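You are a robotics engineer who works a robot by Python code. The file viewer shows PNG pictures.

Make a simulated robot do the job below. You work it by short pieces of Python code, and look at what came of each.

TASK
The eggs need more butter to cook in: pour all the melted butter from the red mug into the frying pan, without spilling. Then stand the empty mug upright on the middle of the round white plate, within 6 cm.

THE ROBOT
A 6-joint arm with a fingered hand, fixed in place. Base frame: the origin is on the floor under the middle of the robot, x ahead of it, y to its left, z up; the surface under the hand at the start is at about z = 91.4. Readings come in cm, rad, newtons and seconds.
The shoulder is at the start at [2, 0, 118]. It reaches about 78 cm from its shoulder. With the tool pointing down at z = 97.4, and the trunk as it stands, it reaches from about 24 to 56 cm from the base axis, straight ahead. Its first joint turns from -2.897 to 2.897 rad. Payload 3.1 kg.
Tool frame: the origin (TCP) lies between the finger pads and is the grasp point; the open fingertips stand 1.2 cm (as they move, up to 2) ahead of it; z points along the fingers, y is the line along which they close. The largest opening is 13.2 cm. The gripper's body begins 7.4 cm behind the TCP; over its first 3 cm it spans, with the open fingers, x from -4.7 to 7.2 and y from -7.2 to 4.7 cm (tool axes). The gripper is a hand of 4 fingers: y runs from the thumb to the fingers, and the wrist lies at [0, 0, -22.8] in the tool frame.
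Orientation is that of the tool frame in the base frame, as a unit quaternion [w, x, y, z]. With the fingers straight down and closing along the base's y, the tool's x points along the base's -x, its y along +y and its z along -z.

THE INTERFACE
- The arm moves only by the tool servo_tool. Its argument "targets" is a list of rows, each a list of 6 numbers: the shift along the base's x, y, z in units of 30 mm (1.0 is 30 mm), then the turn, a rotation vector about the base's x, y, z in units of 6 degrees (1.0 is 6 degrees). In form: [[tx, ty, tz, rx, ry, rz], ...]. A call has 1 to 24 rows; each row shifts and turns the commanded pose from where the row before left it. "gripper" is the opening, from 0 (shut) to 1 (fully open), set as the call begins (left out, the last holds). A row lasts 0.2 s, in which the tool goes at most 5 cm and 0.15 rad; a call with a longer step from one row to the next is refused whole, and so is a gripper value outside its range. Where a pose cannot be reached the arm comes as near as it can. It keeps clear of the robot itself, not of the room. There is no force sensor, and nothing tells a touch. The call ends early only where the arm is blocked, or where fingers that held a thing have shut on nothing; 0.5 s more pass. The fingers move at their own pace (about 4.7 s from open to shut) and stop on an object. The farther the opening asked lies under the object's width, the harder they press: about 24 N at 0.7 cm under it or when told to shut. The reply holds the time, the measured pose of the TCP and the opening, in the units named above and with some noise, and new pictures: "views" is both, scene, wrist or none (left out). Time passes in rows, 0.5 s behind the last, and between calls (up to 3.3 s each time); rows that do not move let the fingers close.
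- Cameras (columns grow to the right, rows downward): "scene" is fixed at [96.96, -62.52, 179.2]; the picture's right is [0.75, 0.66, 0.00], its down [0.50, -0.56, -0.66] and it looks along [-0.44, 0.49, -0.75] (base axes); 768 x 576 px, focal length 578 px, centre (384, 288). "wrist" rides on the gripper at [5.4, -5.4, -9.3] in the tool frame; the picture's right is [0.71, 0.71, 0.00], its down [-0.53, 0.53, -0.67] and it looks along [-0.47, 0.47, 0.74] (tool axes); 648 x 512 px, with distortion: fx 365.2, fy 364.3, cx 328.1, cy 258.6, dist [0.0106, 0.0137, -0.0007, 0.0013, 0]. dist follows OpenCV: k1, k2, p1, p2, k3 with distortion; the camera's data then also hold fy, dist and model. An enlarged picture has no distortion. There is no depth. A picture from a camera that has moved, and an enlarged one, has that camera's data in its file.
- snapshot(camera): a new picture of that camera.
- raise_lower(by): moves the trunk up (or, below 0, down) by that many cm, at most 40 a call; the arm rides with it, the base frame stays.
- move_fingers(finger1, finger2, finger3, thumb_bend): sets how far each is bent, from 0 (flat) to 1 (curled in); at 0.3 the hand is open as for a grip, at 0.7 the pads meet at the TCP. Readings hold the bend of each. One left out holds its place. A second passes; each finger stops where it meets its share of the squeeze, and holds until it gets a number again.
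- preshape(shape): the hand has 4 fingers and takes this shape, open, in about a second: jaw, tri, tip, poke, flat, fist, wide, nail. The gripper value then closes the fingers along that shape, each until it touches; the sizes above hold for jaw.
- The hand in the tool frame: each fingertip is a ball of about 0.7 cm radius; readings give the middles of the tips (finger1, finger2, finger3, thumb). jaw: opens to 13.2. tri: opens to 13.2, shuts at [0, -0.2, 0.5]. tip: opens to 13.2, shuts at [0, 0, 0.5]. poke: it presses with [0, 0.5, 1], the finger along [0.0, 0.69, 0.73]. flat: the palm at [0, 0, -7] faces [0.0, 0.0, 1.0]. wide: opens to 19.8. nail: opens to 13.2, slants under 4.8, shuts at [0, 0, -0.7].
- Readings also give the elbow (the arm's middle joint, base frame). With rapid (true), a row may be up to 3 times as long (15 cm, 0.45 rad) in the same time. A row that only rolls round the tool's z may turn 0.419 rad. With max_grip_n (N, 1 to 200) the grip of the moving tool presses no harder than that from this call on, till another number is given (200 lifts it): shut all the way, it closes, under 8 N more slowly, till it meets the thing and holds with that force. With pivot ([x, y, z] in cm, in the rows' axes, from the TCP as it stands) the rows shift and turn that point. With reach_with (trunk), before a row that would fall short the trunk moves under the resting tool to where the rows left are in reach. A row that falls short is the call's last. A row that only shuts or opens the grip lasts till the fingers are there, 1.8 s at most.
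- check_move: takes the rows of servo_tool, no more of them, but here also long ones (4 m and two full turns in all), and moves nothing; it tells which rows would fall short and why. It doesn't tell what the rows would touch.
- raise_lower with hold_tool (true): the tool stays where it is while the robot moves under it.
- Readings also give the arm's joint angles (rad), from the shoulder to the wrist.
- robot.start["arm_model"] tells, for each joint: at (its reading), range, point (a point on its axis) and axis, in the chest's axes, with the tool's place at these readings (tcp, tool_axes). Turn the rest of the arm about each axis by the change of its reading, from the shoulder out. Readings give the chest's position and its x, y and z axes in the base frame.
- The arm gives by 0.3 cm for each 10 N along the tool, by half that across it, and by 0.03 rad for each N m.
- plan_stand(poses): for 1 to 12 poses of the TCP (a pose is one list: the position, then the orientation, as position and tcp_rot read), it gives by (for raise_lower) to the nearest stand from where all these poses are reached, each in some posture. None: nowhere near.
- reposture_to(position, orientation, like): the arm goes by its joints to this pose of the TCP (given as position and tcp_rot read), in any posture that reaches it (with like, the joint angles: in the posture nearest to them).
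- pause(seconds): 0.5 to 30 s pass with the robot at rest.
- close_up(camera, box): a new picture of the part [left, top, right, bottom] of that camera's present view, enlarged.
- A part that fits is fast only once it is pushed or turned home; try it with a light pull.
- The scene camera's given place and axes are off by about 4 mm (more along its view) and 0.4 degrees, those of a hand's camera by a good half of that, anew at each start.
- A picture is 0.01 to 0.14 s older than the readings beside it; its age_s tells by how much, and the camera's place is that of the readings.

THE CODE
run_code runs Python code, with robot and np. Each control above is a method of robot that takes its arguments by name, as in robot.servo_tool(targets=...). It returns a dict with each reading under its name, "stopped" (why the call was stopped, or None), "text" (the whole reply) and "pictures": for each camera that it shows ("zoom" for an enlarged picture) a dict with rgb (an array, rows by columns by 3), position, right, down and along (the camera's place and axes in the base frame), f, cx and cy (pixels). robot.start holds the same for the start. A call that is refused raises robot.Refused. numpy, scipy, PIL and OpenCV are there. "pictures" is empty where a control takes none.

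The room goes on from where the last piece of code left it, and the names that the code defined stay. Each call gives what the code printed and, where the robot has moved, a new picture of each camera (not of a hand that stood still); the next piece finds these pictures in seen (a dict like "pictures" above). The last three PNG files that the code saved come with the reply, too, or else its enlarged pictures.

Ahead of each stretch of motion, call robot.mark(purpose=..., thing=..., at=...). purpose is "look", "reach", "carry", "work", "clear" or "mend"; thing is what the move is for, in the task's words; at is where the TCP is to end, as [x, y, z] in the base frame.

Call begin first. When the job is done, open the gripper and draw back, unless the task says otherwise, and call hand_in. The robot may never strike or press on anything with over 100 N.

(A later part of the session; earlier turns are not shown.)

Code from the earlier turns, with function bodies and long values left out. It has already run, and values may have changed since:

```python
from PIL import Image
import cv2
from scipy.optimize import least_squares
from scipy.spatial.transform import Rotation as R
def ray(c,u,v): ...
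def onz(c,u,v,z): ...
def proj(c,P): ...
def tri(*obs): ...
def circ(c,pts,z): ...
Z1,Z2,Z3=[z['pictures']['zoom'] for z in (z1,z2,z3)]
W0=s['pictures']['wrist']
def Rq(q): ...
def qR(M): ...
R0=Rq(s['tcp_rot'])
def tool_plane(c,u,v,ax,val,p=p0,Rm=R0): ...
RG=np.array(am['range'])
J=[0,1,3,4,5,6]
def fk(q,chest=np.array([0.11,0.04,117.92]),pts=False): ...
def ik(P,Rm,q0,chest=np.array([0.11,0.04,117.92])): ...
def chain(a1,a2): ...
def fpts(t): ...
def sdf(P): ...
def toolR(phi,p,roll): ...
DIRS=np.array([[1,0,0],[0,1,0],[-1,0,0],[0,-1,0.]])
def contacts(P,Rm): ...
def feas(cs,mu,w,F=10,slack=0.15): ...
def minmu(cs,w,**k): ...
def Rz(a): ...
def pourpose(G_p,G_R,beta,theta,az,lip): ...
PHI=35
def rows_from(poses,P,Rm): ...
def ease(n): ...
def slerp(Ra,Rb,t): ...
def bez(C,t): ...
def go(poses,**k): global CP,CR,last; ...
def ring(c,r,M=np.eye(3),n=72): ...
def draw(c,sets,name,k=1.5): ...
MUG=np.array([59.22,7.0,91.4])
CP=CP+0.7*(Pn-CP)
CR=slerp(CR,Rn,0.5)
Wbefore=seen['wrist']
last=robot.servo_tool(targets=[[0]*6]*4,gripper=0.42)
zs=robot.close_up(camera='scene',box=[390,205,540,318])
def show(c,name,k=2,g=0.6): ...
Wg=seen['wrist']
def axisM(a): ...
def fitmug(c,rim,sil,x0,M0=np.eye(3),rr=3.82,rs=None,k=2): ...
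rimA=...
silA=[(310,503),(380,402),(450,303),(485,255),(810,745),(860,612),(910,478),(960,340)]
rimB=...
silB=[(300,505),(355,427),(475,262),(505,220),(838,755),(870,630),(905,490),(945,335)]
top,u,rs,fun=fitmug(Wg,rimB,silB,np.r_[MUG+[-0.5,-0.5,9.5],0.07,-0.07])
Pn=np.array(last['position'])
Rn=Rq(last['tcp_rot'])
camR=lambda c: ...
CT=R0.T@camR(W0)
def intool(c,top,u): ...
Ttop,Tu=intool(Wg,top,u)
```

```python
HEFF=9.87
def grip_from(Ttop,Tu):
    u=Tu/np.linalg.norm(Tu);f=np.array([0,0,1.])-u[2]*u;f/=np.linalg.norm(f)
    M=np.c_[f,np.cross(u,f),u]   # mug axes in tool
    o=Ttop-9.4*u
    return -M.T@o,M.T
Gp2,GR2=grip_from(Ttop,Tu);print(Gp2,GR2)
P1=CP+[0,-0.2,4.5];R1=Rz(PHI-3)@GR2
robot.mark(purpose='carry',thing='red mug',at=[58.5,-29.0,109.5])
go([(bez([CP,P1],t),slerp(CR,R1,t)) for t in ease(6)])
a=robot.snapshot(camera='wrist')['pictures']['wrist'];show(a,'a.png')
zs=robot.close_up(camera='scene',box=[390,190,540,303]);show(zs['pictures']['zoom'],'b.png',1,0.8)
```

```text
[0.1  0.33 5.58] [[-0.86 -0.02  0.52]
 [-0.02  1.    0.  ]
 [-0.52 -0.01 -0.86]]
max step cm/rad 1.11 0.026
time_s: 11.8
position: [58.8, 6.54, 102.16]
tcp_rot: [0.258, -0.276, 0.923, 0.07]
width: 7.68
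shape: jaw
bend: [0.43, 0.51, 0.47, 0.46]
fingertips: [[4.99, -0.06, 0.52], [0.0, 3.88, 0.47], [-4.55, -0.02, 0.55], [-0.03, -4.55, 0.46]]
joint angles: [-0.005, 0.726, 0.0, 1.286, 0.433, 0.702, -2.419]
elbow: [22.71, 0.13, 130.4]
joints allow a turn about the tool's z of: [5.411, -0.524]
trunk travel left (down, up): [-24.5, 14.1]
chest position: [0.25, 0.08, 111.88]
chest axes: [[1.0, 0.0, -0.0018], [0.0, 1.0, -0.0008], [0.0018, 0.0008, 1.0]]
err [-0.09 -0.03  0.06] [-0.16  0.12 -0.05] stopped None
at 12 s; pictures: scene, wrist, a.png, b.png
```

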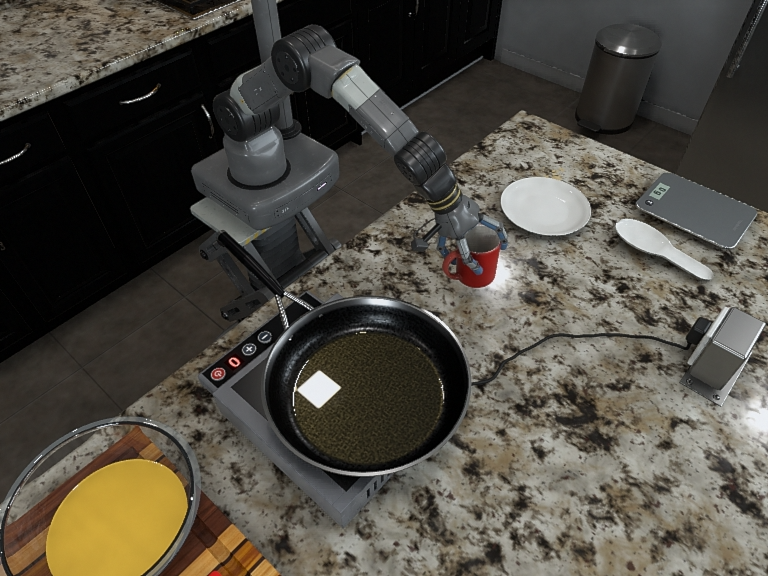

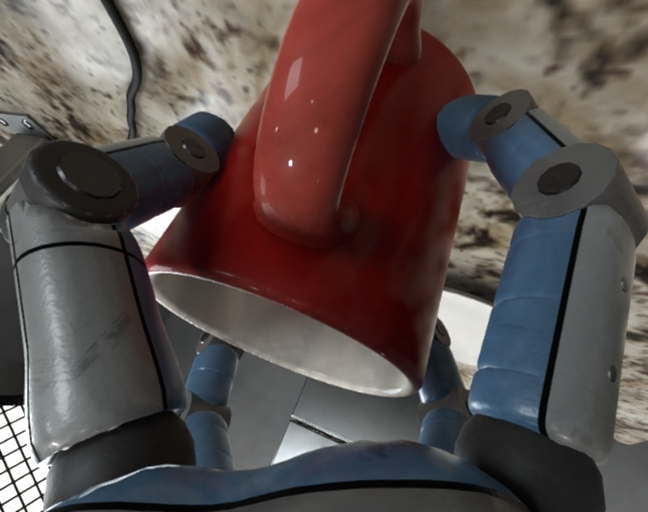

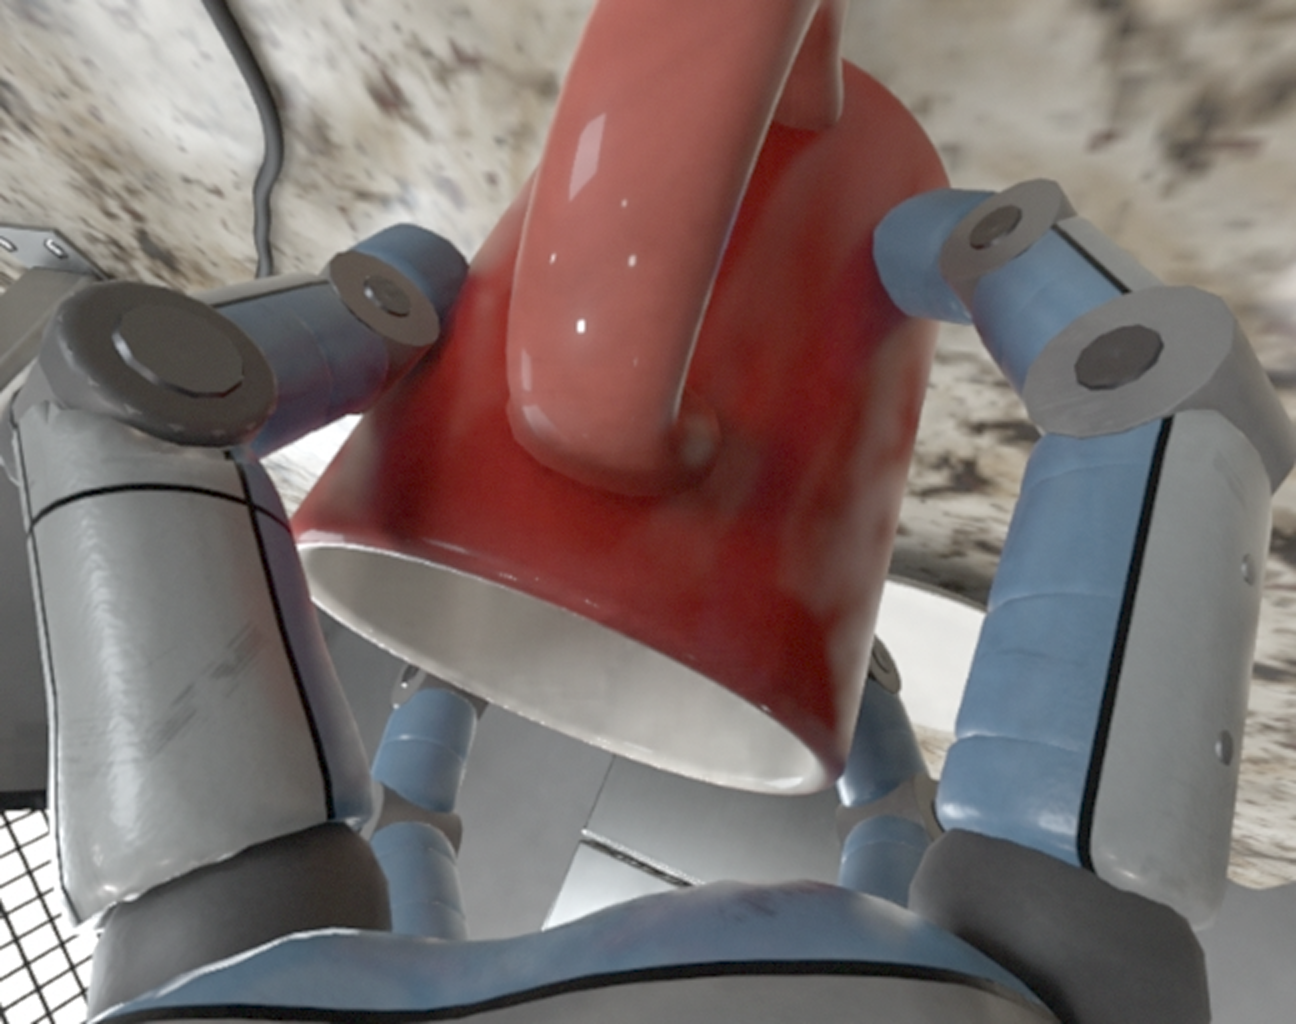

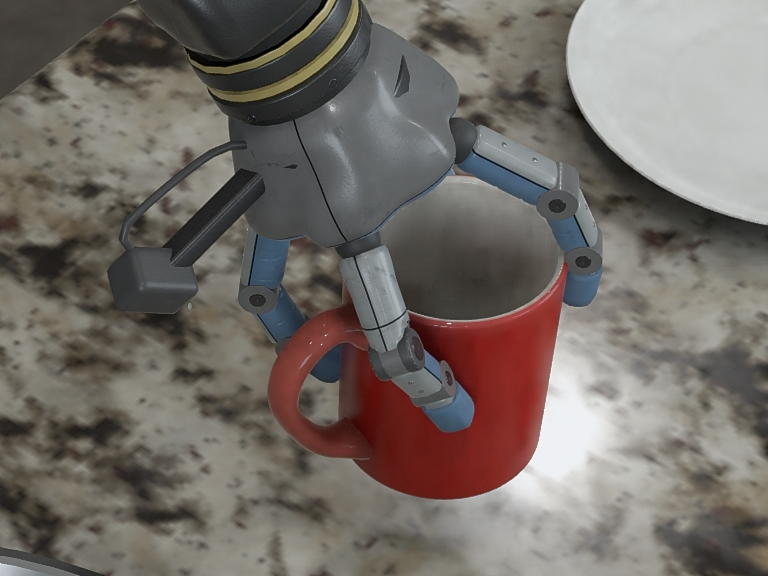

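```python
rimC=[(303,548),(350,546),(420,559),(500,583),(600,622),(700,674),(780,728),(828,778),(780,793),(700,780),(600,746),(500,705),(400,657),(330,612)]
silC=[(303,500),(355,428),(475,260),(522,195),(850,735),(872,630),(903,490),(933,350)]
top,u,rs,fun=fitmug(a,rimC,silC,np.r_[58.4,6,106,0.07,-0.07]);print(top,u,rs,fun)
print(intool(a,top,u))
r=robot.pause(seconds=1.5);print(r['text'])
b=robot.snapshot(camera='wrist')['pictures']['wrist'];show(b,'a.png')
```

```text
[ 58.72   6.16 105.97] [-0.04 -0.02  1.  ] 3.9398665398253594 [-1.   -0.31  0.2   0.52  0.75 -0.55 -1.86  1.55 -0.19  0.21 -1.1  -1.22 -0.11 -0.01  2.72  1.72 -0.89 -2.42  1.54  0.48 -0.6  -2.55 -0.  ]
(array([-1.74, -0.34, -3.31]), array([-0.47, -0.01, -0.88]))
time_s: 13.3
position: [58.81, 6.52, 102.15]
tcp_rot: [0.258, -0.276, 0.923, 0.07]
width: 7.68
shape: jaw
bend: [0.44, 0.51, 0.47, 0.46]
fingertips: [[4.9, 0.01, 0.59], [0.0, 3.88, 0.47], [-4.57, 0.07, 0.5], [-0.03, -4.55, 0.46]]
joint angles: [-0.005, 0.726, 0.0, 1.286, 0.435, 0.7, -2.421]
elbow: [22.71, 0.13, 130.4]
trunk travel left (down, up): [-24.5, 14.1]
chest position: [0.25, 0.08, 111.88]
chest axes: [[1.0, 0.0, -0.0018], [0.0, 1.0, -0.0008], [0.0018, 0.0008, 1.0]]
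at 13 s; pictures: scene, wrist, a.png
```

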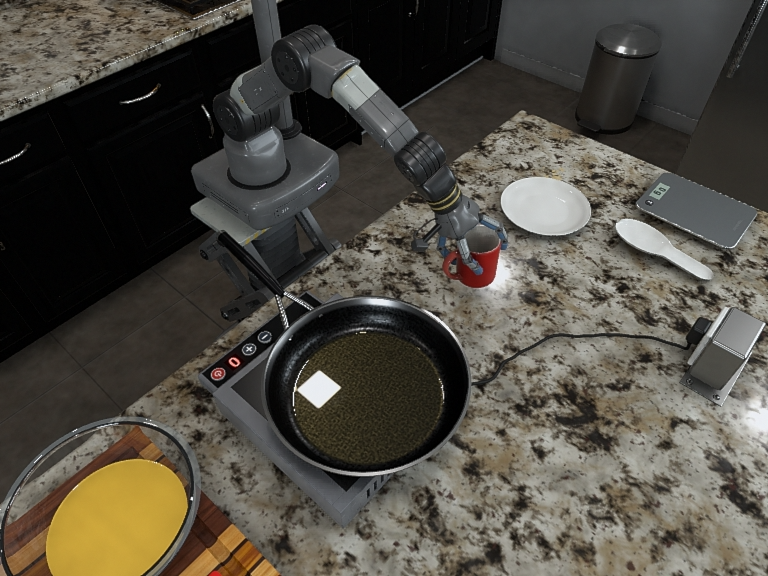

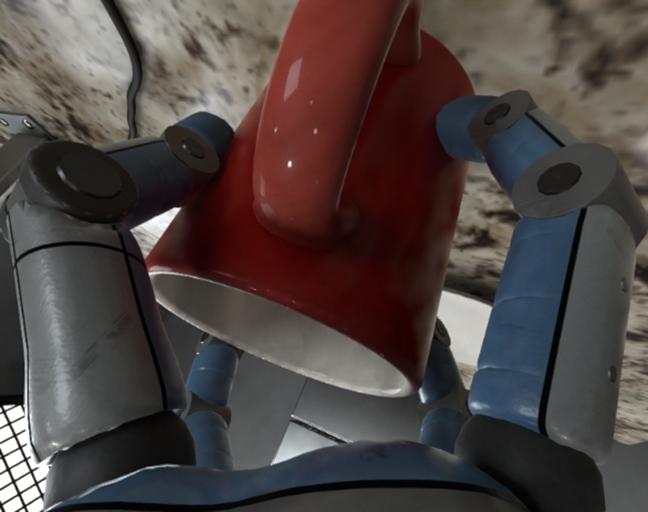

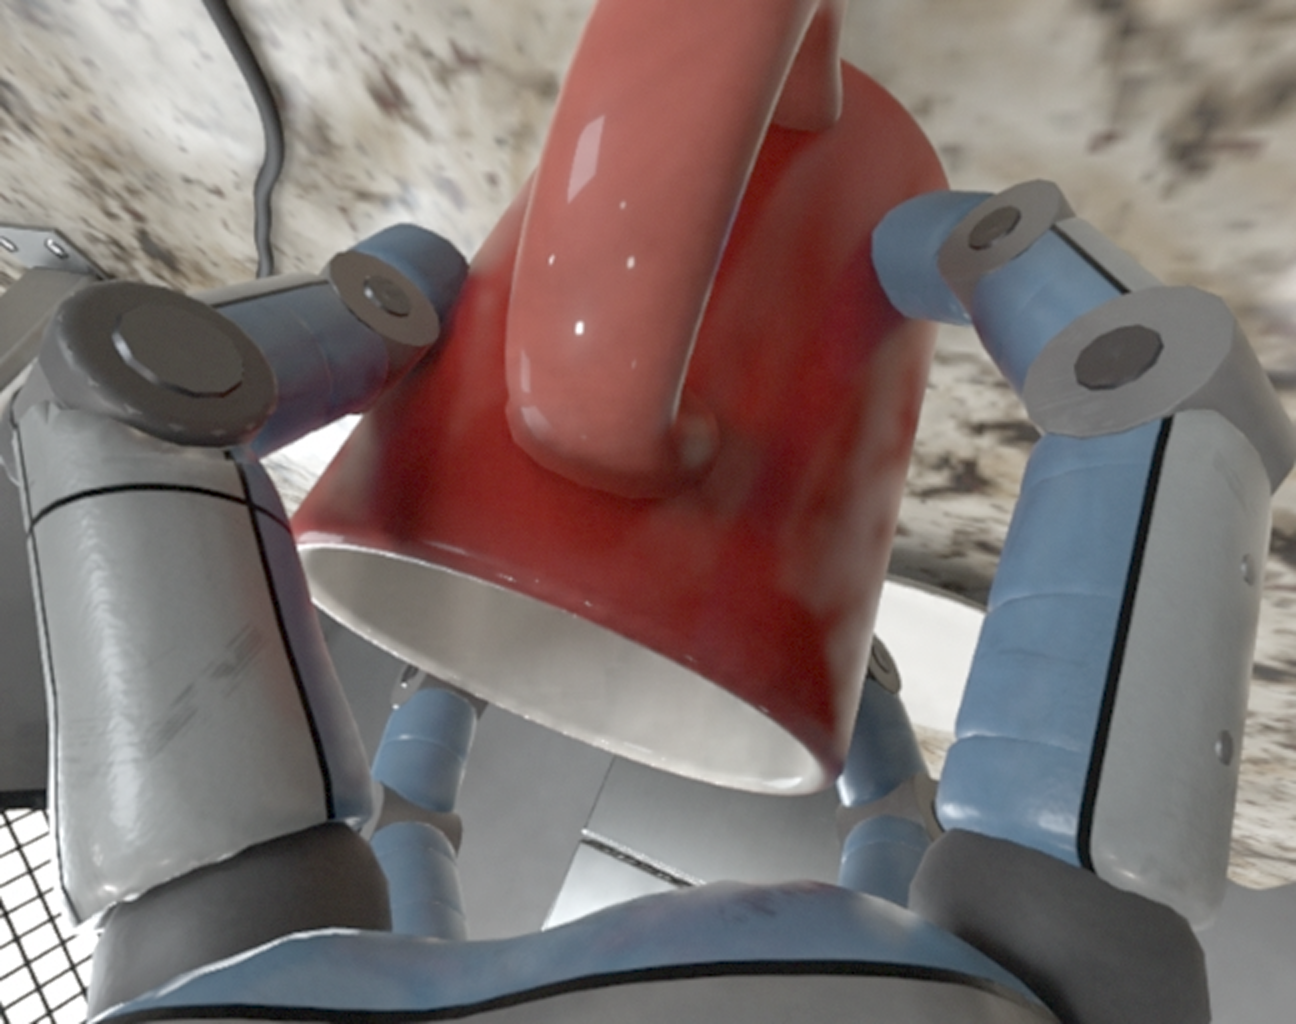

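```python
Ttop,Tu=intool(a,top,u);Gp2,GR2=grip_from(Ttop,Tu);print(Gp2,np.degrees(np.arcsin(-GR2[2,2])))
liq=[(289,330),(300,280),(340,243),(405,223),(470,233),(520,272),(542,325),(530,380),(480,430),(410,449),(345,430),(297,385)]
for z in (98,98.5,99,99.5,100): print(z,circ(Z3,liq,z))
PAN=np.array([62.7,-28.3,104.2])
def body(P,Rm,o,M,q,ch):
    pts={}
    pts['mug']=np.vstack([ring(o+M[:,2]*h,4,M,24) for h in (-0.4,3,6,9.4)])
    hp=[ring([0,0,z],r,n=24) for z,r in [(-7,4.6),(-9,4.6),(-11.4,4.4),(-13,3.6),(-16,3.8),(-19,4.2)]]
    hp+=[ring([6.4,-6.4,z],2,n=8) for z in (-9,-12)]
    for d in DIRS: hp.append(np.array([d*r+[0,0,z] for r,z in [(6.9,-4.1),(6,-1.3),(5.4,1)]]))
    pts['hand']=np.vstack(hp)@Rm.T+P
    o_=fk(q,ch,True)[2];w=o_[4];e=o_[3]
    sp=np.random.RandomState(0).randn(200,3);sp/=np.linalg.norm(sp,axis=1)[:,None]
    pts['arm']=np.vstack([w+5.3*sp]+[w+(e-w)*t+4.5*sp for t in (0.25,0.5,0.75)])
    return pts
def clear(X):
    rr=np.linalg.norm(X[:,:2]-PAN[:2],axis=1)
    prof=np.vstack([np.linspace([0,99.5],[12.5,99.5],30),np.linspace([12.5,99.5],[15.3,104.2],15),np.linspace([15.3,104.2],[16.1,104.2],3),np.linspace([16.1,104.2],[14.5,98],8)])
    d1=np.linalg.norm(np.c_[rr,X[:,2]][:,None]-prof[None],axis=2).min()
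    H=np.linspace([45,-26.8,105],[24,-25.3,107.5],20)
    d2=np.linalg.norm(X[:,None]-H[None],axis=2).min()-1.6
    return round(float(min(d1,d2,X[:,2].min()-91.4)),1)
CH=np.array([0.2,0.05,111.9])
def mugof(P,Rm):
    M=Rm@GR2.T;return P-M@Gp2,M
def report(poses,q):
    for P,Rm in poses:
        q,e=ik(P,Rm,q,CH);o,M=mugof(P,Rm)
        rg=ring(o+9.4*M[:,2],3.8,M);lip=rg[rg[:,2].argmin()]
        print('tilt %3.0f'%np.degrees(np.arccos(M[2,2])),'P',P.round(1),'lip',lip.round(1),q[J],round(e,1),{k:clear(v) for k,v in body(P,Rm,o,M,q,CH).items()})
    return q
from scipy.interpolate import PchipInterpolator as PC
BETA=55
TH=[45,60,75,90,105,118]
lipf=PC(TH,[[60.5,-26.5,110.2],[60.8,-27.5,107.8],[61,-28,105.8],[61,-28,105.0],[61,-28,105.3],[61,-28,106.5]])
azf=PC(TH,[-48,-52,-55,-57,-58,-58])
def pp(th): return pourpose(Gp2,GR2,BETA,th,float(azf(th)),lipf(th))[:2]
P45,R45=pp(45)
n=22
carry=[(bez([CP,CP+[-0.5,-3,13],[58,-18,116],P45],t),slerp(CR,R45,t**1.3)) for t in ease(n)]
q=report(carry,np.array(r['joint angles']))
print();report([pp(t) for t in (55,65,75,85,95,105,112,118)],q)
```

```text
[0.03 0.29 5.65] 61.71796726788319
98 (array([ 62.52, -27.54,  12.2 ]), np.float64(0.36))
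98.5 (array([ 62.73, -27.75,  12.13]), np.float64(0.36))
99 (array([ 62.94, -27.97,  12.05]), np.float64(0.36))
99.5 (array([ 63.15, -28.18,  11.98]), np.float64(0.36))
100 (array([ 63.37, -28.4 ,  11.9 ]), np.float64(0.35))
tilt   3 P [ 58.9   6.5 102.3] lip [ 55.6   4.1 105.9] [-0.01  0.73  1.27  0.43  0.71 -2.42] 0.0 {'mug': 4.7, 'hand': 7.3, 'arm': 18.3}
tilt   3 P [ 58.9   6.3 102.9] lip [ 55.4   4.3 106.5] [-0.    0.72  1.26  0.42  0.72 -2.4 ] 0.0 {'mug': 5.3, 'hand': 7.9, 'arm': 18.7}
tilt   2 P [ 58.8   6.  103.9] lip [ 55.2   4.6 107.5] [-0.    0.71  1.25  0.39  0.75 -2.39] 0.0 {'mug': 6.3, 'hand': 8.2, 'arm': 19.4}
tilt   2 P [ 58.8   5.5 105.1] lip [ 55.    5.7 108.7] [ 0.    0.7   1.22  0.36  0.79 -2.36] 0.0 {'mug': 7.5, 'hand': 8.6, 'arm': 20.3}
tilt   3 P [ 58.7   4.6 106.5] lip [ 55.7   6.8 110. ] [ 0.01  0.68  1.19  0.32  0.83 -2.34] 0.0 {'mug': 8.8, 'hand': 9.2, 'arm': 21.4}
tilt   4 P [ 58.7   3.4 107.9] lip [ 56.6   6.5 111.4] [ 0.03  0.67  1.15  0.28  0.89 -2.33] 0.0 {'mug': 10.2, 'hand': 10.1, 'arm': 22.4}
tilt   6 P [ 58.6   1.7 109.3] lip [ 57.5   5.4 112.7] [ 0.05  0.67  1.1   0.23  0.94 -2.33] 0.0 {'mug': 9.4, 'hand': 10.8, 'arm': 23.4}
tilt   8 P [ 58.5  -0.3 110.6] lip [ 57.7   3.6 113.8] [ 0.07  0.67  1.05  0.19  1.   -2.34] 0.0 {'mug': 7.2, 'hand': 9.9, 'arm': 24.3}
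tilt  11 P [ 58.5  -2.7 111.7] lip [ 58.    1.4 114.7] [ 0.1   0.68  0.98  0.15  1.06 -2.36] 0.0 {'mug': 5.1, 'hand': 8.9, 'arm': 24.9}
tilt  14 P [ 58.5  -5.5 112.6] lip [ 58.   -1.2 115.4] [ 0.14  0.7   0.91  0.11  1.11 -2.39] 0.0 {'mug': 3.8, 'hand': 7.4, 'arm': 25.4}
tilt  17 P [ 58.6  -8.6 113.2] lip [ 58.4  -4.1 115.7] [ 0.17  0.73  0.84  0.06  1.16 -2.43] 0.0 {'mug': 3.7, 'hand': 6.7, 'arm': 25.5}
tilt  21 P [ 58.6 -11.8 113.5] lip [ 58.5  -7.1 115.8] [ 0.21  0.77  0.75  0.02  1.19 -2.47] 0.0 {'mug': 2.9, 'hand': 6.9, 'arm': 25.5}
tilt  24 P [ 58.8 -15.  113.6] lip [ 58.6 -10.2 115.6] [ 0.25  0.82  0.66 -0.02  1.23 -2.52] 0.0 {'mug': 2.4, 'hand': 7.0, 'arm': 25.2}
tilt  28 P [ 58.9 -18.2 113.4] lip [ 59.1 -13.3 115.1] [ 0.29  0.89  0.54 -0.06  1.26 -2.57] 0.0 {'mug': 4.4, 'hand': 6.2, 'arm': 24.1}
tilt  31 P [ 59.1 -21.1 113.1] lip [ 59.3 -16.2 114.5] [ 0.32  0.99  0.36 -0.1   1.32 -2.62] 0.0 {'mug': 6.5, 'hand': 6.4, 'arm': 22.1}
tilt  35 P [ 59.3 -23.9 112.6] lip [ 59.5 -18.8 113.7] [ 0.35  1.07  0.24 -0.13  1.33 -2.67] 0.2 {'mug': 6.0, 'hand': 7.4, 'arm': 20.3}
tilt  37 P [ 59.6 -26.2 112.1] lip [ 59.8 -21.1 112.9] [ 0.37  1.09  0.24 -0.17  1.28 -2.7 ] 0.5 {'mug': 5.5, 'hand': 8.3, 'arm': 19.1}
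tilt  40 P [ 59.8 -28.2 111.5] lip [ 60.  -23.1 112.1] [ 0.39  1.11  0.24 -0.2   1.23 -2.72] 0.7 {'mug': 5.0, 'hand': 8.3, 'arm': 18.1}
tilt  42 P [ 60.  -29.8 111. ] lip [ 60.2 -24.6 111.4] [ 0.4   1.13  0.24 -0.22  1.19 -2.74] 0.9 {'mug': 4.5, 'hand': 7.7, 'arm': 17.3}
tilt  44 P [ 60.2 -30.9 110.6] lip [ 60.4 -25.7 110.8] [ 0.41  1.14  0.24 -0.24  1.16 -2.75] 1.1 {'mug': 4.1, 'hand': 7.2, 'arm': 16.6}
tilt  45 P [ 60.3 -31.6 110.3] lip [ 60.5 -26.4 110.5] [ 0.42  1.15  0.24 -0.26  1.14 -2.75] 1.1 {'mug': 3.9, 'hand': 6.9, 'arm': 16.2}
tilt  45 P [ 60.4 -31.8 110.2] lip [ 60.5 -26.6 110.3] [ 0.42  1.15  0.24 -0.26  1.14 -2.76] 1.2 {'mug': 3.8, 'hand': 6.8, 'arm': 16.0}

tilt  55 P [ 61.  -32.4 109.5] lip [ 60.7 -27.3 108.7] [ 0.39  1.19  0.24 -0.38  1.05 -2.8 ] 0.0 {'mug': 3.4, 'hand': 5.6, 'arm': 15.3}
tilt  65 P [ 61.4 -32.7 108.8] lip [ 60.9 -27.8 107.2] [ 0.36  1.34  0.03 -0.52  1.05 -2.83] 1.1 {'mug': 3.4, 'hand': 4.8, 'arm': 13.5}
tilt  75 P [ 61.5 -32.6 108.4] lip [ 61.  -28.1 106. ] [ 0.31  1.39  0.03 -0.73  0.99 -2.74] 2.4 {'mug': 3.8, 'hand': 4.2, 'arm': 11.5}
tilt  85 P [ 61.5 -32.  108.5] lip [ 61.  -28.  105.3] [ 0.26  1.45  0.03 -0.98  0.96 -2.59] 3.5 {'mug': 4.8, 'hand': 4.3, 'arm': 8.5}
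tilt  95 P [ 61.4 -31.4 109.1] lip [ 61.  -28.  105.2] [ 0.22  1.51  0.03 -1.27  0.96 -2.41] 4.3 {'mug': 5.6, 'hand': 4.3, 'arm': 5.2}
tilt 105 P [ 61.3 -30.6 109.9] lip [ 61.  -27.9 105.5] [ 0.19  1.58  0.03 -1.56  0.98 -2.23] 4.6 {'mug': 5.8, 'hand': 2.5, 'arm': 1.9}
tilt 112 P [ 61.2 -30.1 110.7] lip [ 61.  -27.9 106. ] [ 0.18  1.63  0.03 -1.75  1.01 -2.11] 4.6 {'mug': 6.3, 'hand': 1.5, 'arm': 0.5}
tilt 118 P [ 61.1 -29.6 111.6] lip [ 61.  -27.9 106.7] [ 0.18  1.66  0.03 -1.9   1.04 -2.03] 4.5 {'mug': 7.0, 'hand': 0.9, 'arm': 0.1}
at 13 s; pictures: none, as the robot has not moved
```

```python
RG[3,0]=0.3
lipf=PC(TH,[[57.8,-24.3,110.2],[58.6,-26.0,107.8],[59.3,-27.3,105.8],[59.7,-27.8,105.2],[59.8,-27.8,106.0],[59.8,-27.6,108.0]])
azf=PC(TH,[-42,-47,-52,-56,-59,-61])
P45,R45=pp(45)
carry=[(bez([CP,CP+[-0.5,-2,14],[57,-16,117],P45],t),slerp(CR,R45,t**1.3)) for t in ease(22)]
q=report(carry[5::2],np.array(r['joint angles']))
print();report([pp(t) for t in (55,65,75,85,95,105,112,118)],q)
print(robot.check_move(targets=rows_from(carry[1::2]+[pp(t) for t in (55,65,75,85,95,105,112,118)],CP,CR))['text'])
```

```text
tilt   4 P [ 58.6   3.9 108.3] lip [ 56.5   7.  111.8] [ 0.02  0.66  1.15  0.28  0.89 -2.33] 0.0 {'mug': 10.6, 'hand': 10.7, 'arm': 23.0}
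tilt   8 P [ 58.3   0.6 111.2] lip [ 57.1   4.4 114.4] [ 0.06  0.65  1.06  0.19  1.   -2.34] 0.0 {'mug': 8.2, 'hand': 11.0, 'arm': 25.1}
tilt  14 P [ 58.   -4.3 113.3] lip [ 57.4  -0.  116.1] [ 0.12  0.66  0.96  0.11  1.1  -2.41] 0.0 {'mug': 5.1, 'hand': 8.7, 'arm': 26.3}
tilt  21 P [ 57.8 -10.2 114.3] lip [ 57.4  -5.6 116.5] [ 0.2   0.69  0.87  0.04  1.15 -2.51] 0.0 {'mug': 4.3, 'hand': 7.6, 'arm': 26.4}
tilt  28 P [ 57.7 -16.3 114.1] lip [ 57.2 -11.5 115.7] [ 0.27  0.73  0.8  -0.03  1.14 -2.62] 0.0 {'mug': 3.3, 'hand': 6.9, 'arm': 25.4}
tilt  35 P [ 57.8 -21.8 113.1] lip [ 57.5 -16.8 114.1] [ 0.34  0.79  0.76 -0.1   1.09 -2.71] 0.0 {'mug': 6.5, 'hand': 6.1, 'arm': 23.1}
tilt  40 P [ 58.  -26.1 111.7] lip [ 57.6 -20.9 112.3] [ 0.39  0.84  0.73 -0.16  1.02 -2.78] 0.0 {'mug': 5.2, 'hand': 7.0, 'arm': 20.5}
tilt  44 P [ 58.1 -28.7 110.6] lip [ 57.8 -23.5 110.9] [ 0.41  0.89  0.71 -0.2   0.97 -2.81] 0.0 {'mug': 4.2, 'hand': 6.9, 'arm': 18.6}
tilt  45 P [ 58.2 -29.6 110.2] lip [ 57.8 -24.4 110.3] [ 0.42  0.9   0.71 -0.22  0.95 -2.82] 0.0 {'mug': 3.8, 'hand': 6.6, 'arm': 17.9}

tilt  55 P [ 59.1 -30.6 109.5] lip [ 58.4 -25.6 108.7] [ 0.4   0.85  0.9  -0.41  0.72 -2.77] 0.0 {'mug': 3.4, 'hand': 5.6, 'arm': 15.6}
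tilt  65 P [ 59.7 -31.4 108.8] lip [ 58.9 -26.6 107.2] [ 0.37  0.83  1.06 -0.77  0.54 -2.5 ] 0.0 {'mug': 3.4, 'hand': 4.7, 'arm': 13.3}
tilt  75 P [ 60.1 -31.8 108.4] lip [ 59.3 -27.4 106. ] [ 0.34  0.84  1.17 -1.29  0.51 -2.05] 0.0 {'mug': 3.8, 'hand': 4.2, 'arm': 10.5}
tilt  85 P [ 60.2 -31.7 108.7] lip [ 59.6 -27.7 105.5] [ 0.3   0.86  1.24 -1.71  0.61 -1.69] 0.0 {'mug': 4.9, 'hand': 4.5, 'arm': 7.8}
tilt  95 P [ 60.2 -31.2 109.4] lip [ 59.7 -27.8 105.5] [ 0.26  0.9   1.29 -1.95  0.78 -1.5 ] 0.0 {'mug': 5.8, 'hand': 4.6, 'arm': 5.8}
tilt 105 P [ 60.  -30.4 110.6] lip [ 59.8 -27.7 106.2] [ 0.23  0.94  1.3  -2.09  0.96 -1.43] 0.0 {'mug': 6.5, 'hand': 3.2, 'arm': 4.4}
tilt 112 P [ 59.9 -29.8 111.8] lip [ 59.8 -27.7 107.1] [ 0.21  0.98  1.29 -2.15  1.09 -1.43] 0.0 {'mug': 7.4, 'hand': 2.5, 'arm': 3.8}
tilt 118 P [ 59.8 -29.2 113.1] lip [ 59.8 -27.5 108.2] [ 0.2   1.    1.27 -2.2   1.18 -1.45] 0.0 {'mug': 8.5, 'hand': 2.3, 'arm': 3.5}
every row is in reach
fingertips at the last pose, as now bent (base frame): [[56.7, -30.9, 116.6], [58.0, -31.4, 110.4], [63.3, -28.5, 110.0], [62.6, -27.6, 116.3]]
at 13 s; pictures: scene, wrist
```

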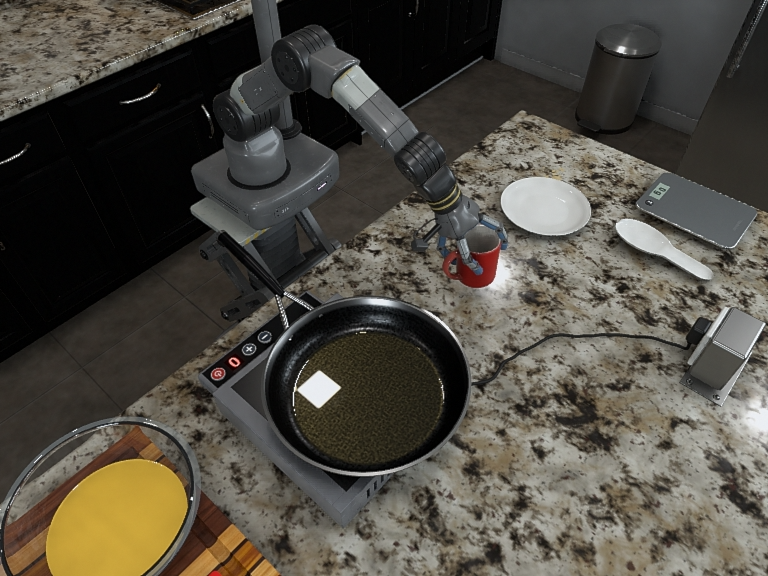

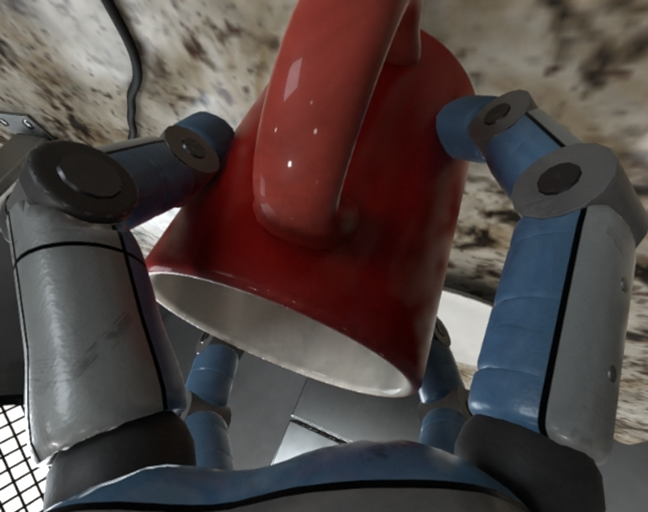

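```python
azf=PC(TH,[-45,-49,-53,-56,-59,-61])
P45,R45=pp(45)
def Rof(th,az): return pourpose(Gp2,GR2,BETA,th,az,np.zeros(3))[1]
az0=np.degrees(np.arctan2(CR[1,2],CR[0,2]));E=CR@Rof(0,az0).T
carry=[(bez([CP,CP+[-0.5,-2,14],[57,-16,117],P45],t),slerp(E,np.eye(3),min(1,t*4))@Rof(45*t**3,az0+(-45-az0)*t)) for t in ease(22)]
q=report(carry[1::2],np.array(r['joint angles']))
robot.mark(purpose='carry',thing='red mug',at=P45.round(1).tolist())
go(carry)
zs=robot.close_up(camera='scene',box=[220,220,520,480])
```

```text
tilt   3 P [ 58.9   6.4 103. ] lip [ 55.6   4.1 106.6] [-0.01  0.72  1.27  0.4   0.71 -2.36] 0.0 {'mug': 5.4, 'hand': 8.0, 'arm': 19.0}
tilt   2 P [ 58.8   5.7 105.3] lip [ 55.5   3.4 108.9] [-0.01  0.68  1.25  0.32  0.76 -2.21] 0.0 {'mug': 7.7, 'hand': 9.6, 'arm': 21.1}
tilt   1 P [ 58.6   3.9 108.3] lip [ 55.    2.4 112. ] [-0.01  0.64  1.2   0.21  0.84 -2.02] 0.0 {'mug': 10.8, 'hand': 11.7, 'arm': 23.7}
tilt   1 P [ 58.3   0.6 111.2] lip [ 59.9   3.8 114.9] [ 0.02  0.62  1.12  0.11  0.94 -1.86] 0.0 {'mug': 8.8, 'hand': 10.0, 'arm': 25.7}
tilt   4 P [ 58.   -4.3 113.3] lip [ 60.   -1.1 116.8] [ 0.09  0.63  1.02  0.04  1.04 -1.79] 0.0 {'mug': 5.0, 'hand': 9.0, 'arm': 26.7}
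tilt   8 P [ 57.8 -10.2 114.3] lip [ 60.   -6.8 117.5] [ 0.18  0.7   0.84 -0.01  1.18 -1.85] 0.0 {'mug': 3.9, 'hand': 7.9, 'arm': 26.7}
tilt  16 P [ 57.6 -16.3 114.1] lip [ 59.7 -12.4 116.7] [ 0.27  0.86  0.56 -0.05  1.33 -2.08] 0.0 {'mug': 3.1, 'hand': 7.3, 'arm': 25.3}
tilt  25 P [ 57.6 -21.8 113.1] lip [ 58.9 -17.2 115. ] [ 0.34  1.01  0.3  -0.08  1.41 -2.41] 0.1 {'mug': 5.4, 'hand': 6.5, 'arm': 21.6}
tilt  35 P [ 57.7 -26.1 111.7] lip [ 58.2 -21.  112.8] [ 0.39  0.99  0.43 -0.14  1.25 -2.65] 0.0 {'mug': 5.1, 'hand': 7.2, 'arm': 20.2}
tilt  42 P [ 57.9 -28.7 110.6] lip [ 57.9 -23.6 111. ] [ 0.41  0.92  0.64 -0.22  1.04 -2.73] 0.0 {'mug': 4.1, 'hand': 7.0, 'arm': 19.0}
tilt  45 P [ 57.9 -29.6 110.2] lip [ 57.8 -24.4 110.3] [ 0.41  0.9   0.71 -0.26  0.96 -2.74] 0.0 {'mug': 3.8, 'hand': 6.6, 'arm': 18.0}
max step cm/rad 3.09 0.141
time_s: 18.4
position: [57.94, -29.74, 110.07]
tcp_rot: [0.107, -0.39, 0.868, -0.286]
width: 7.62
shape: jaw
bend: [0.44, 0.5, 0.46, 0.46]
fingertips: [[4.99, 0.04, 0.44], [0.0, 3.88, 0.47], [-4.57, 0.07, 0.5], [-0.03, -4.55, 0.46]]
joint angles: [0.412, 0.895, 0.0, 0.717, -0.264, 0.956, -2.738]
elbow: [23.57, -9.45, 126.49]
joints allow a turn about the tool's z of: [5.76, -0.175]
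trunk travel left (down, up): [-24.5, 14.1]
chest position: [0.19, 0.04, 111.94]
chest axes: [[1.0, 0.0, -0.0018], [0.0, 1.0, 0.0], [0.0018, 0.0, 1.0]]
err [ 0.01 -0.15 -0.13] [-0.17 -0.05 -0.18] stopped None
at 18 s; pictures: scene, wrist, 033_zoom.png
```

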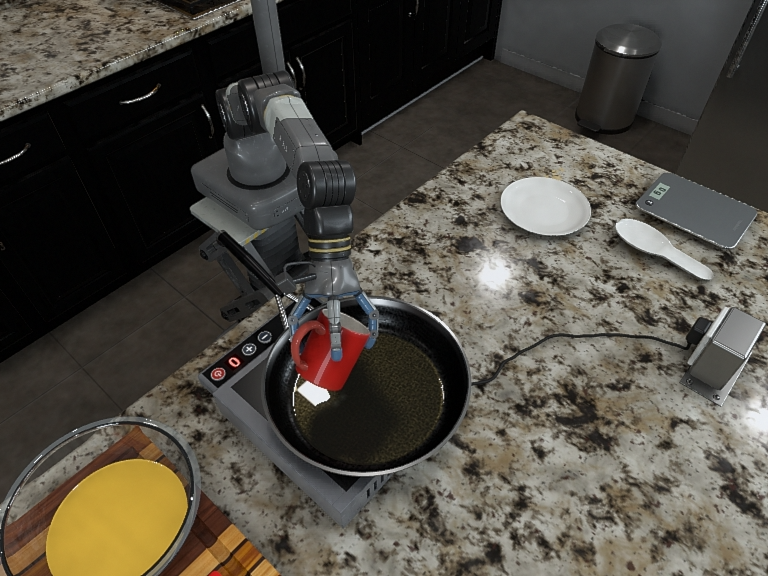

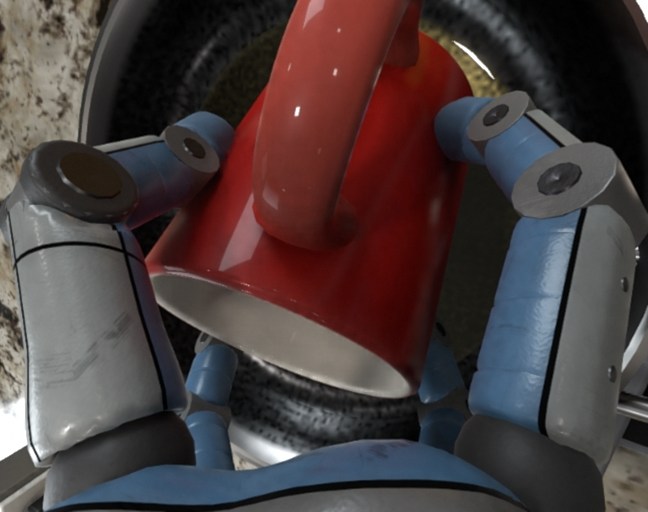

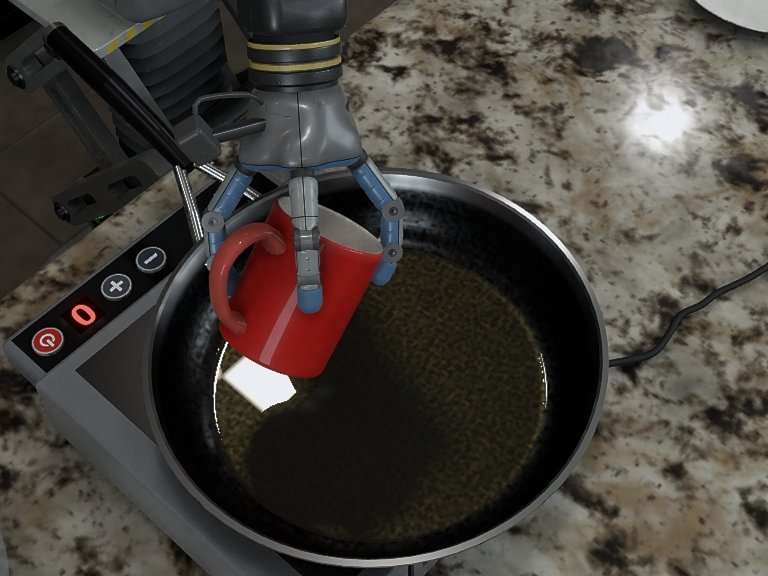

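```python
robot.mark(purpose='work',thing='melted butter from the red mug into the frying pan',at=pp(118)[0].round(1).tolist())
ths=45+np.cumsum([1,2,3,3,3,3,2.5,2,2,1.7,1.6,1.5,1.5,1.5,1.5,1.4,1.4,1.4,1.4,1.3,1.3])
print(ths)
go([pp(t) for t in ths],views='wrist')
Wp=last['pictures']['wrist'];show(Wp,'a.png',2,0.7)
zs=robot.close_up(camera='scene',box=[220,220,520,480]);show(zs['pictures']['zoom'],'b.png',1.5,0.7)
```

```text
[46.  48.  51.  54.  57.  60.  62.5 64.5 66.5 68.2 69.8 71.3 72.8 74.3 75.8 77.2 78.6 80.  81.4 82.7 84. ]
max step cm/rad 0.5 0.059
time_s: 23.1
position: [60.22, -31.83, 108.74]
tcp_rot: [0.024, -0.447, 0.694, -0.564]
width: 7.62
shape: jaw
bend: [0.44, 0.5, 0.46, 0.46]
fingertips: [[4.99, 0.04, 0.44], [0.0, 3.88, 0.47], [-4.57, 0.07, 0.5], [-0.03, -4.55, 0.46]]
joint angles: [0.307, 0.852, 0.0, 1.239, -1.67, 0.602, -1.71]
elbow: [23.94, -6.9, 127.71]
joints allow a turn about the tool's z of: [4.712, -1.222]
trunk travel left (down, up): [-24.5, 14.1]
chest position: [0.19, 0.05, 111.95]
chest axes: [[1.0, 0.0, -0.0018], [0.0, 1.0, -0.0001], [0.0018, 0.0001, 1.0]]
err [ 0.02 -0.06  0.09] [ 0.06 -0.04  0.04] stopped None
at 24 s; pictures: scene, wrist, a.png, b.png
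```

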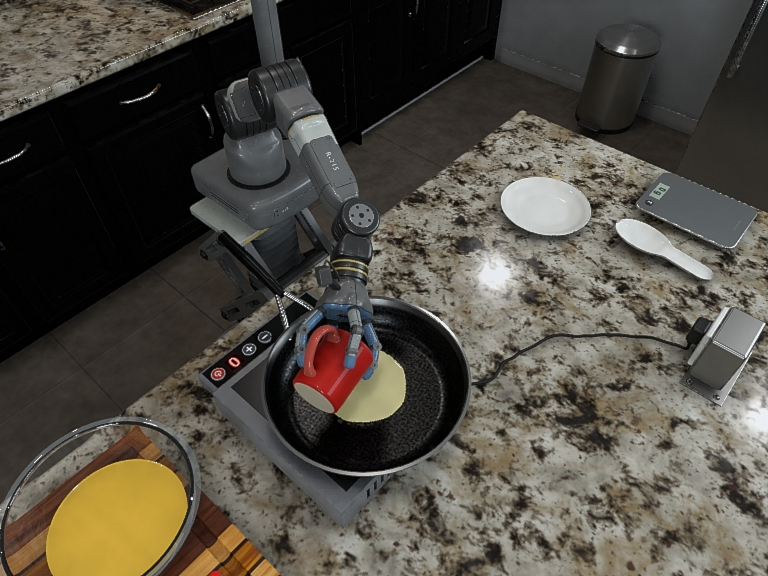

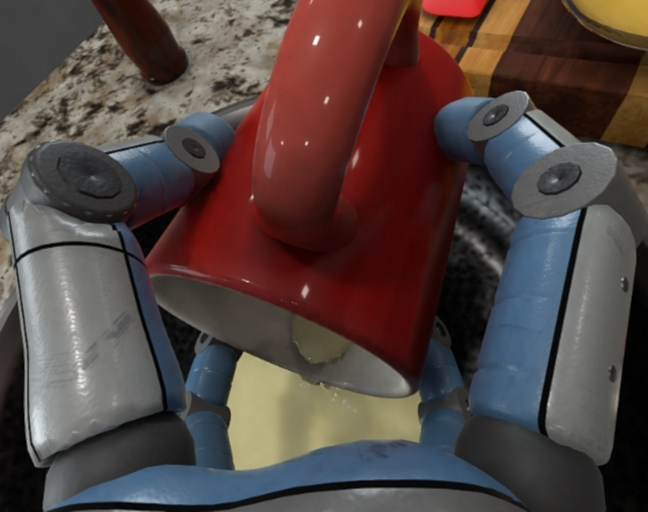

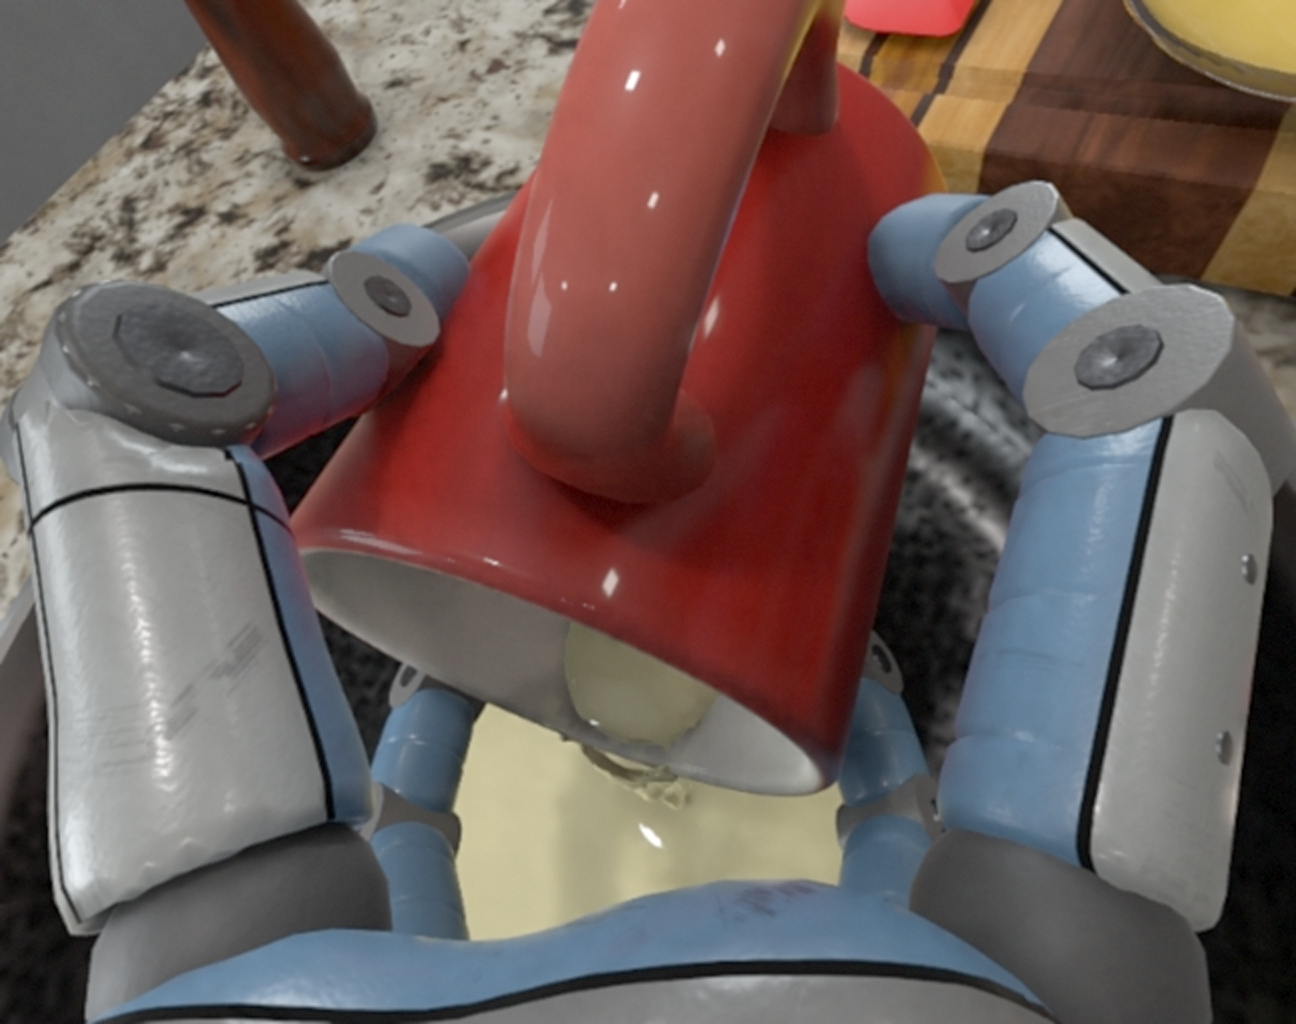

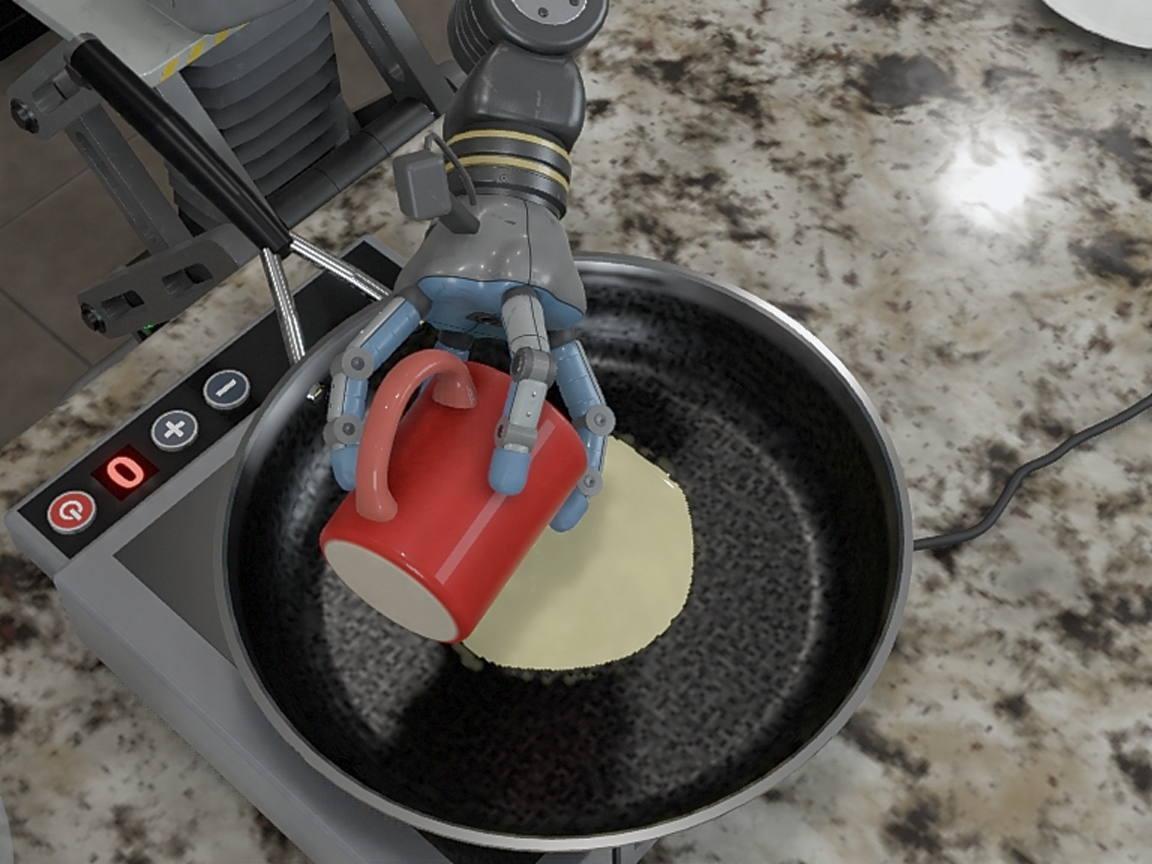

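```python
ths=84+np.cumsum([0.8,1.2,1.5,1.7,2,2.3,2.5,3,3,3,3,3,2.7,2.2,1.4,0.7])
print(ths)
go([pp(min(t,118)) for t in ths]+[pp(118)]*8,views='wrist')
Wp=last['pictures']['wrist'];show(Wp,'a.png',2,0.7)
zs=robot.close_up(camera='scene',box=[220,220,520,480]);show(zs['pictures']['zoom'],'b.png',1.5,0.7)
zw=robot.close_up(camera='wrist',box=[200,270,440,460]);show(zw['pictures']['zoom'],'c.png',1.5,0.7)
```

```text
[ 84.8  86.   87.5  89.2  91.2  93.5  96.   99.  102.  105.  108.  111.  113.7 115.9 117.3 118. ]
max step cm/rad 0.62 0.053
time_s: 33.1
position: [59.97, -29.26, 112.9]
tcp_rot: [0.1, 0.382, -0.515, 0.761]
width: 7.61
shape: jaw
bend: [0.44, 0.5, 0.46, 0.47]
fingertips: [[4.87, -0.03, 0.54], [0.0, 3.88, 0.47], [-4.63, 0.03, 0.42], [-0.03, -4.55, 0.46]]
joint angles: [0.202, 1.005, 0.0, 1.264, -2.203, 1.185, -1.447]
elbow: [26.54, -4.97, 124.04]
joints allow a turn about the tool's z of: [4.363, -1.571]
trunk travel left (down, up): [-24.5, 14.1]
chest position: [0.2, 0.06, 111.94]
chest axes: [[1.0, 0.0, -0.0019], [0.0, 1.0, -0.0002], [0.0019, 0.0002, 1.0]]
err [ 0.15 -0.1  -0.16] [-0.2  -0.17  0.09] stopped None
at 35 s; pictures: scene, wrist, a.png, b.png, c.png
```

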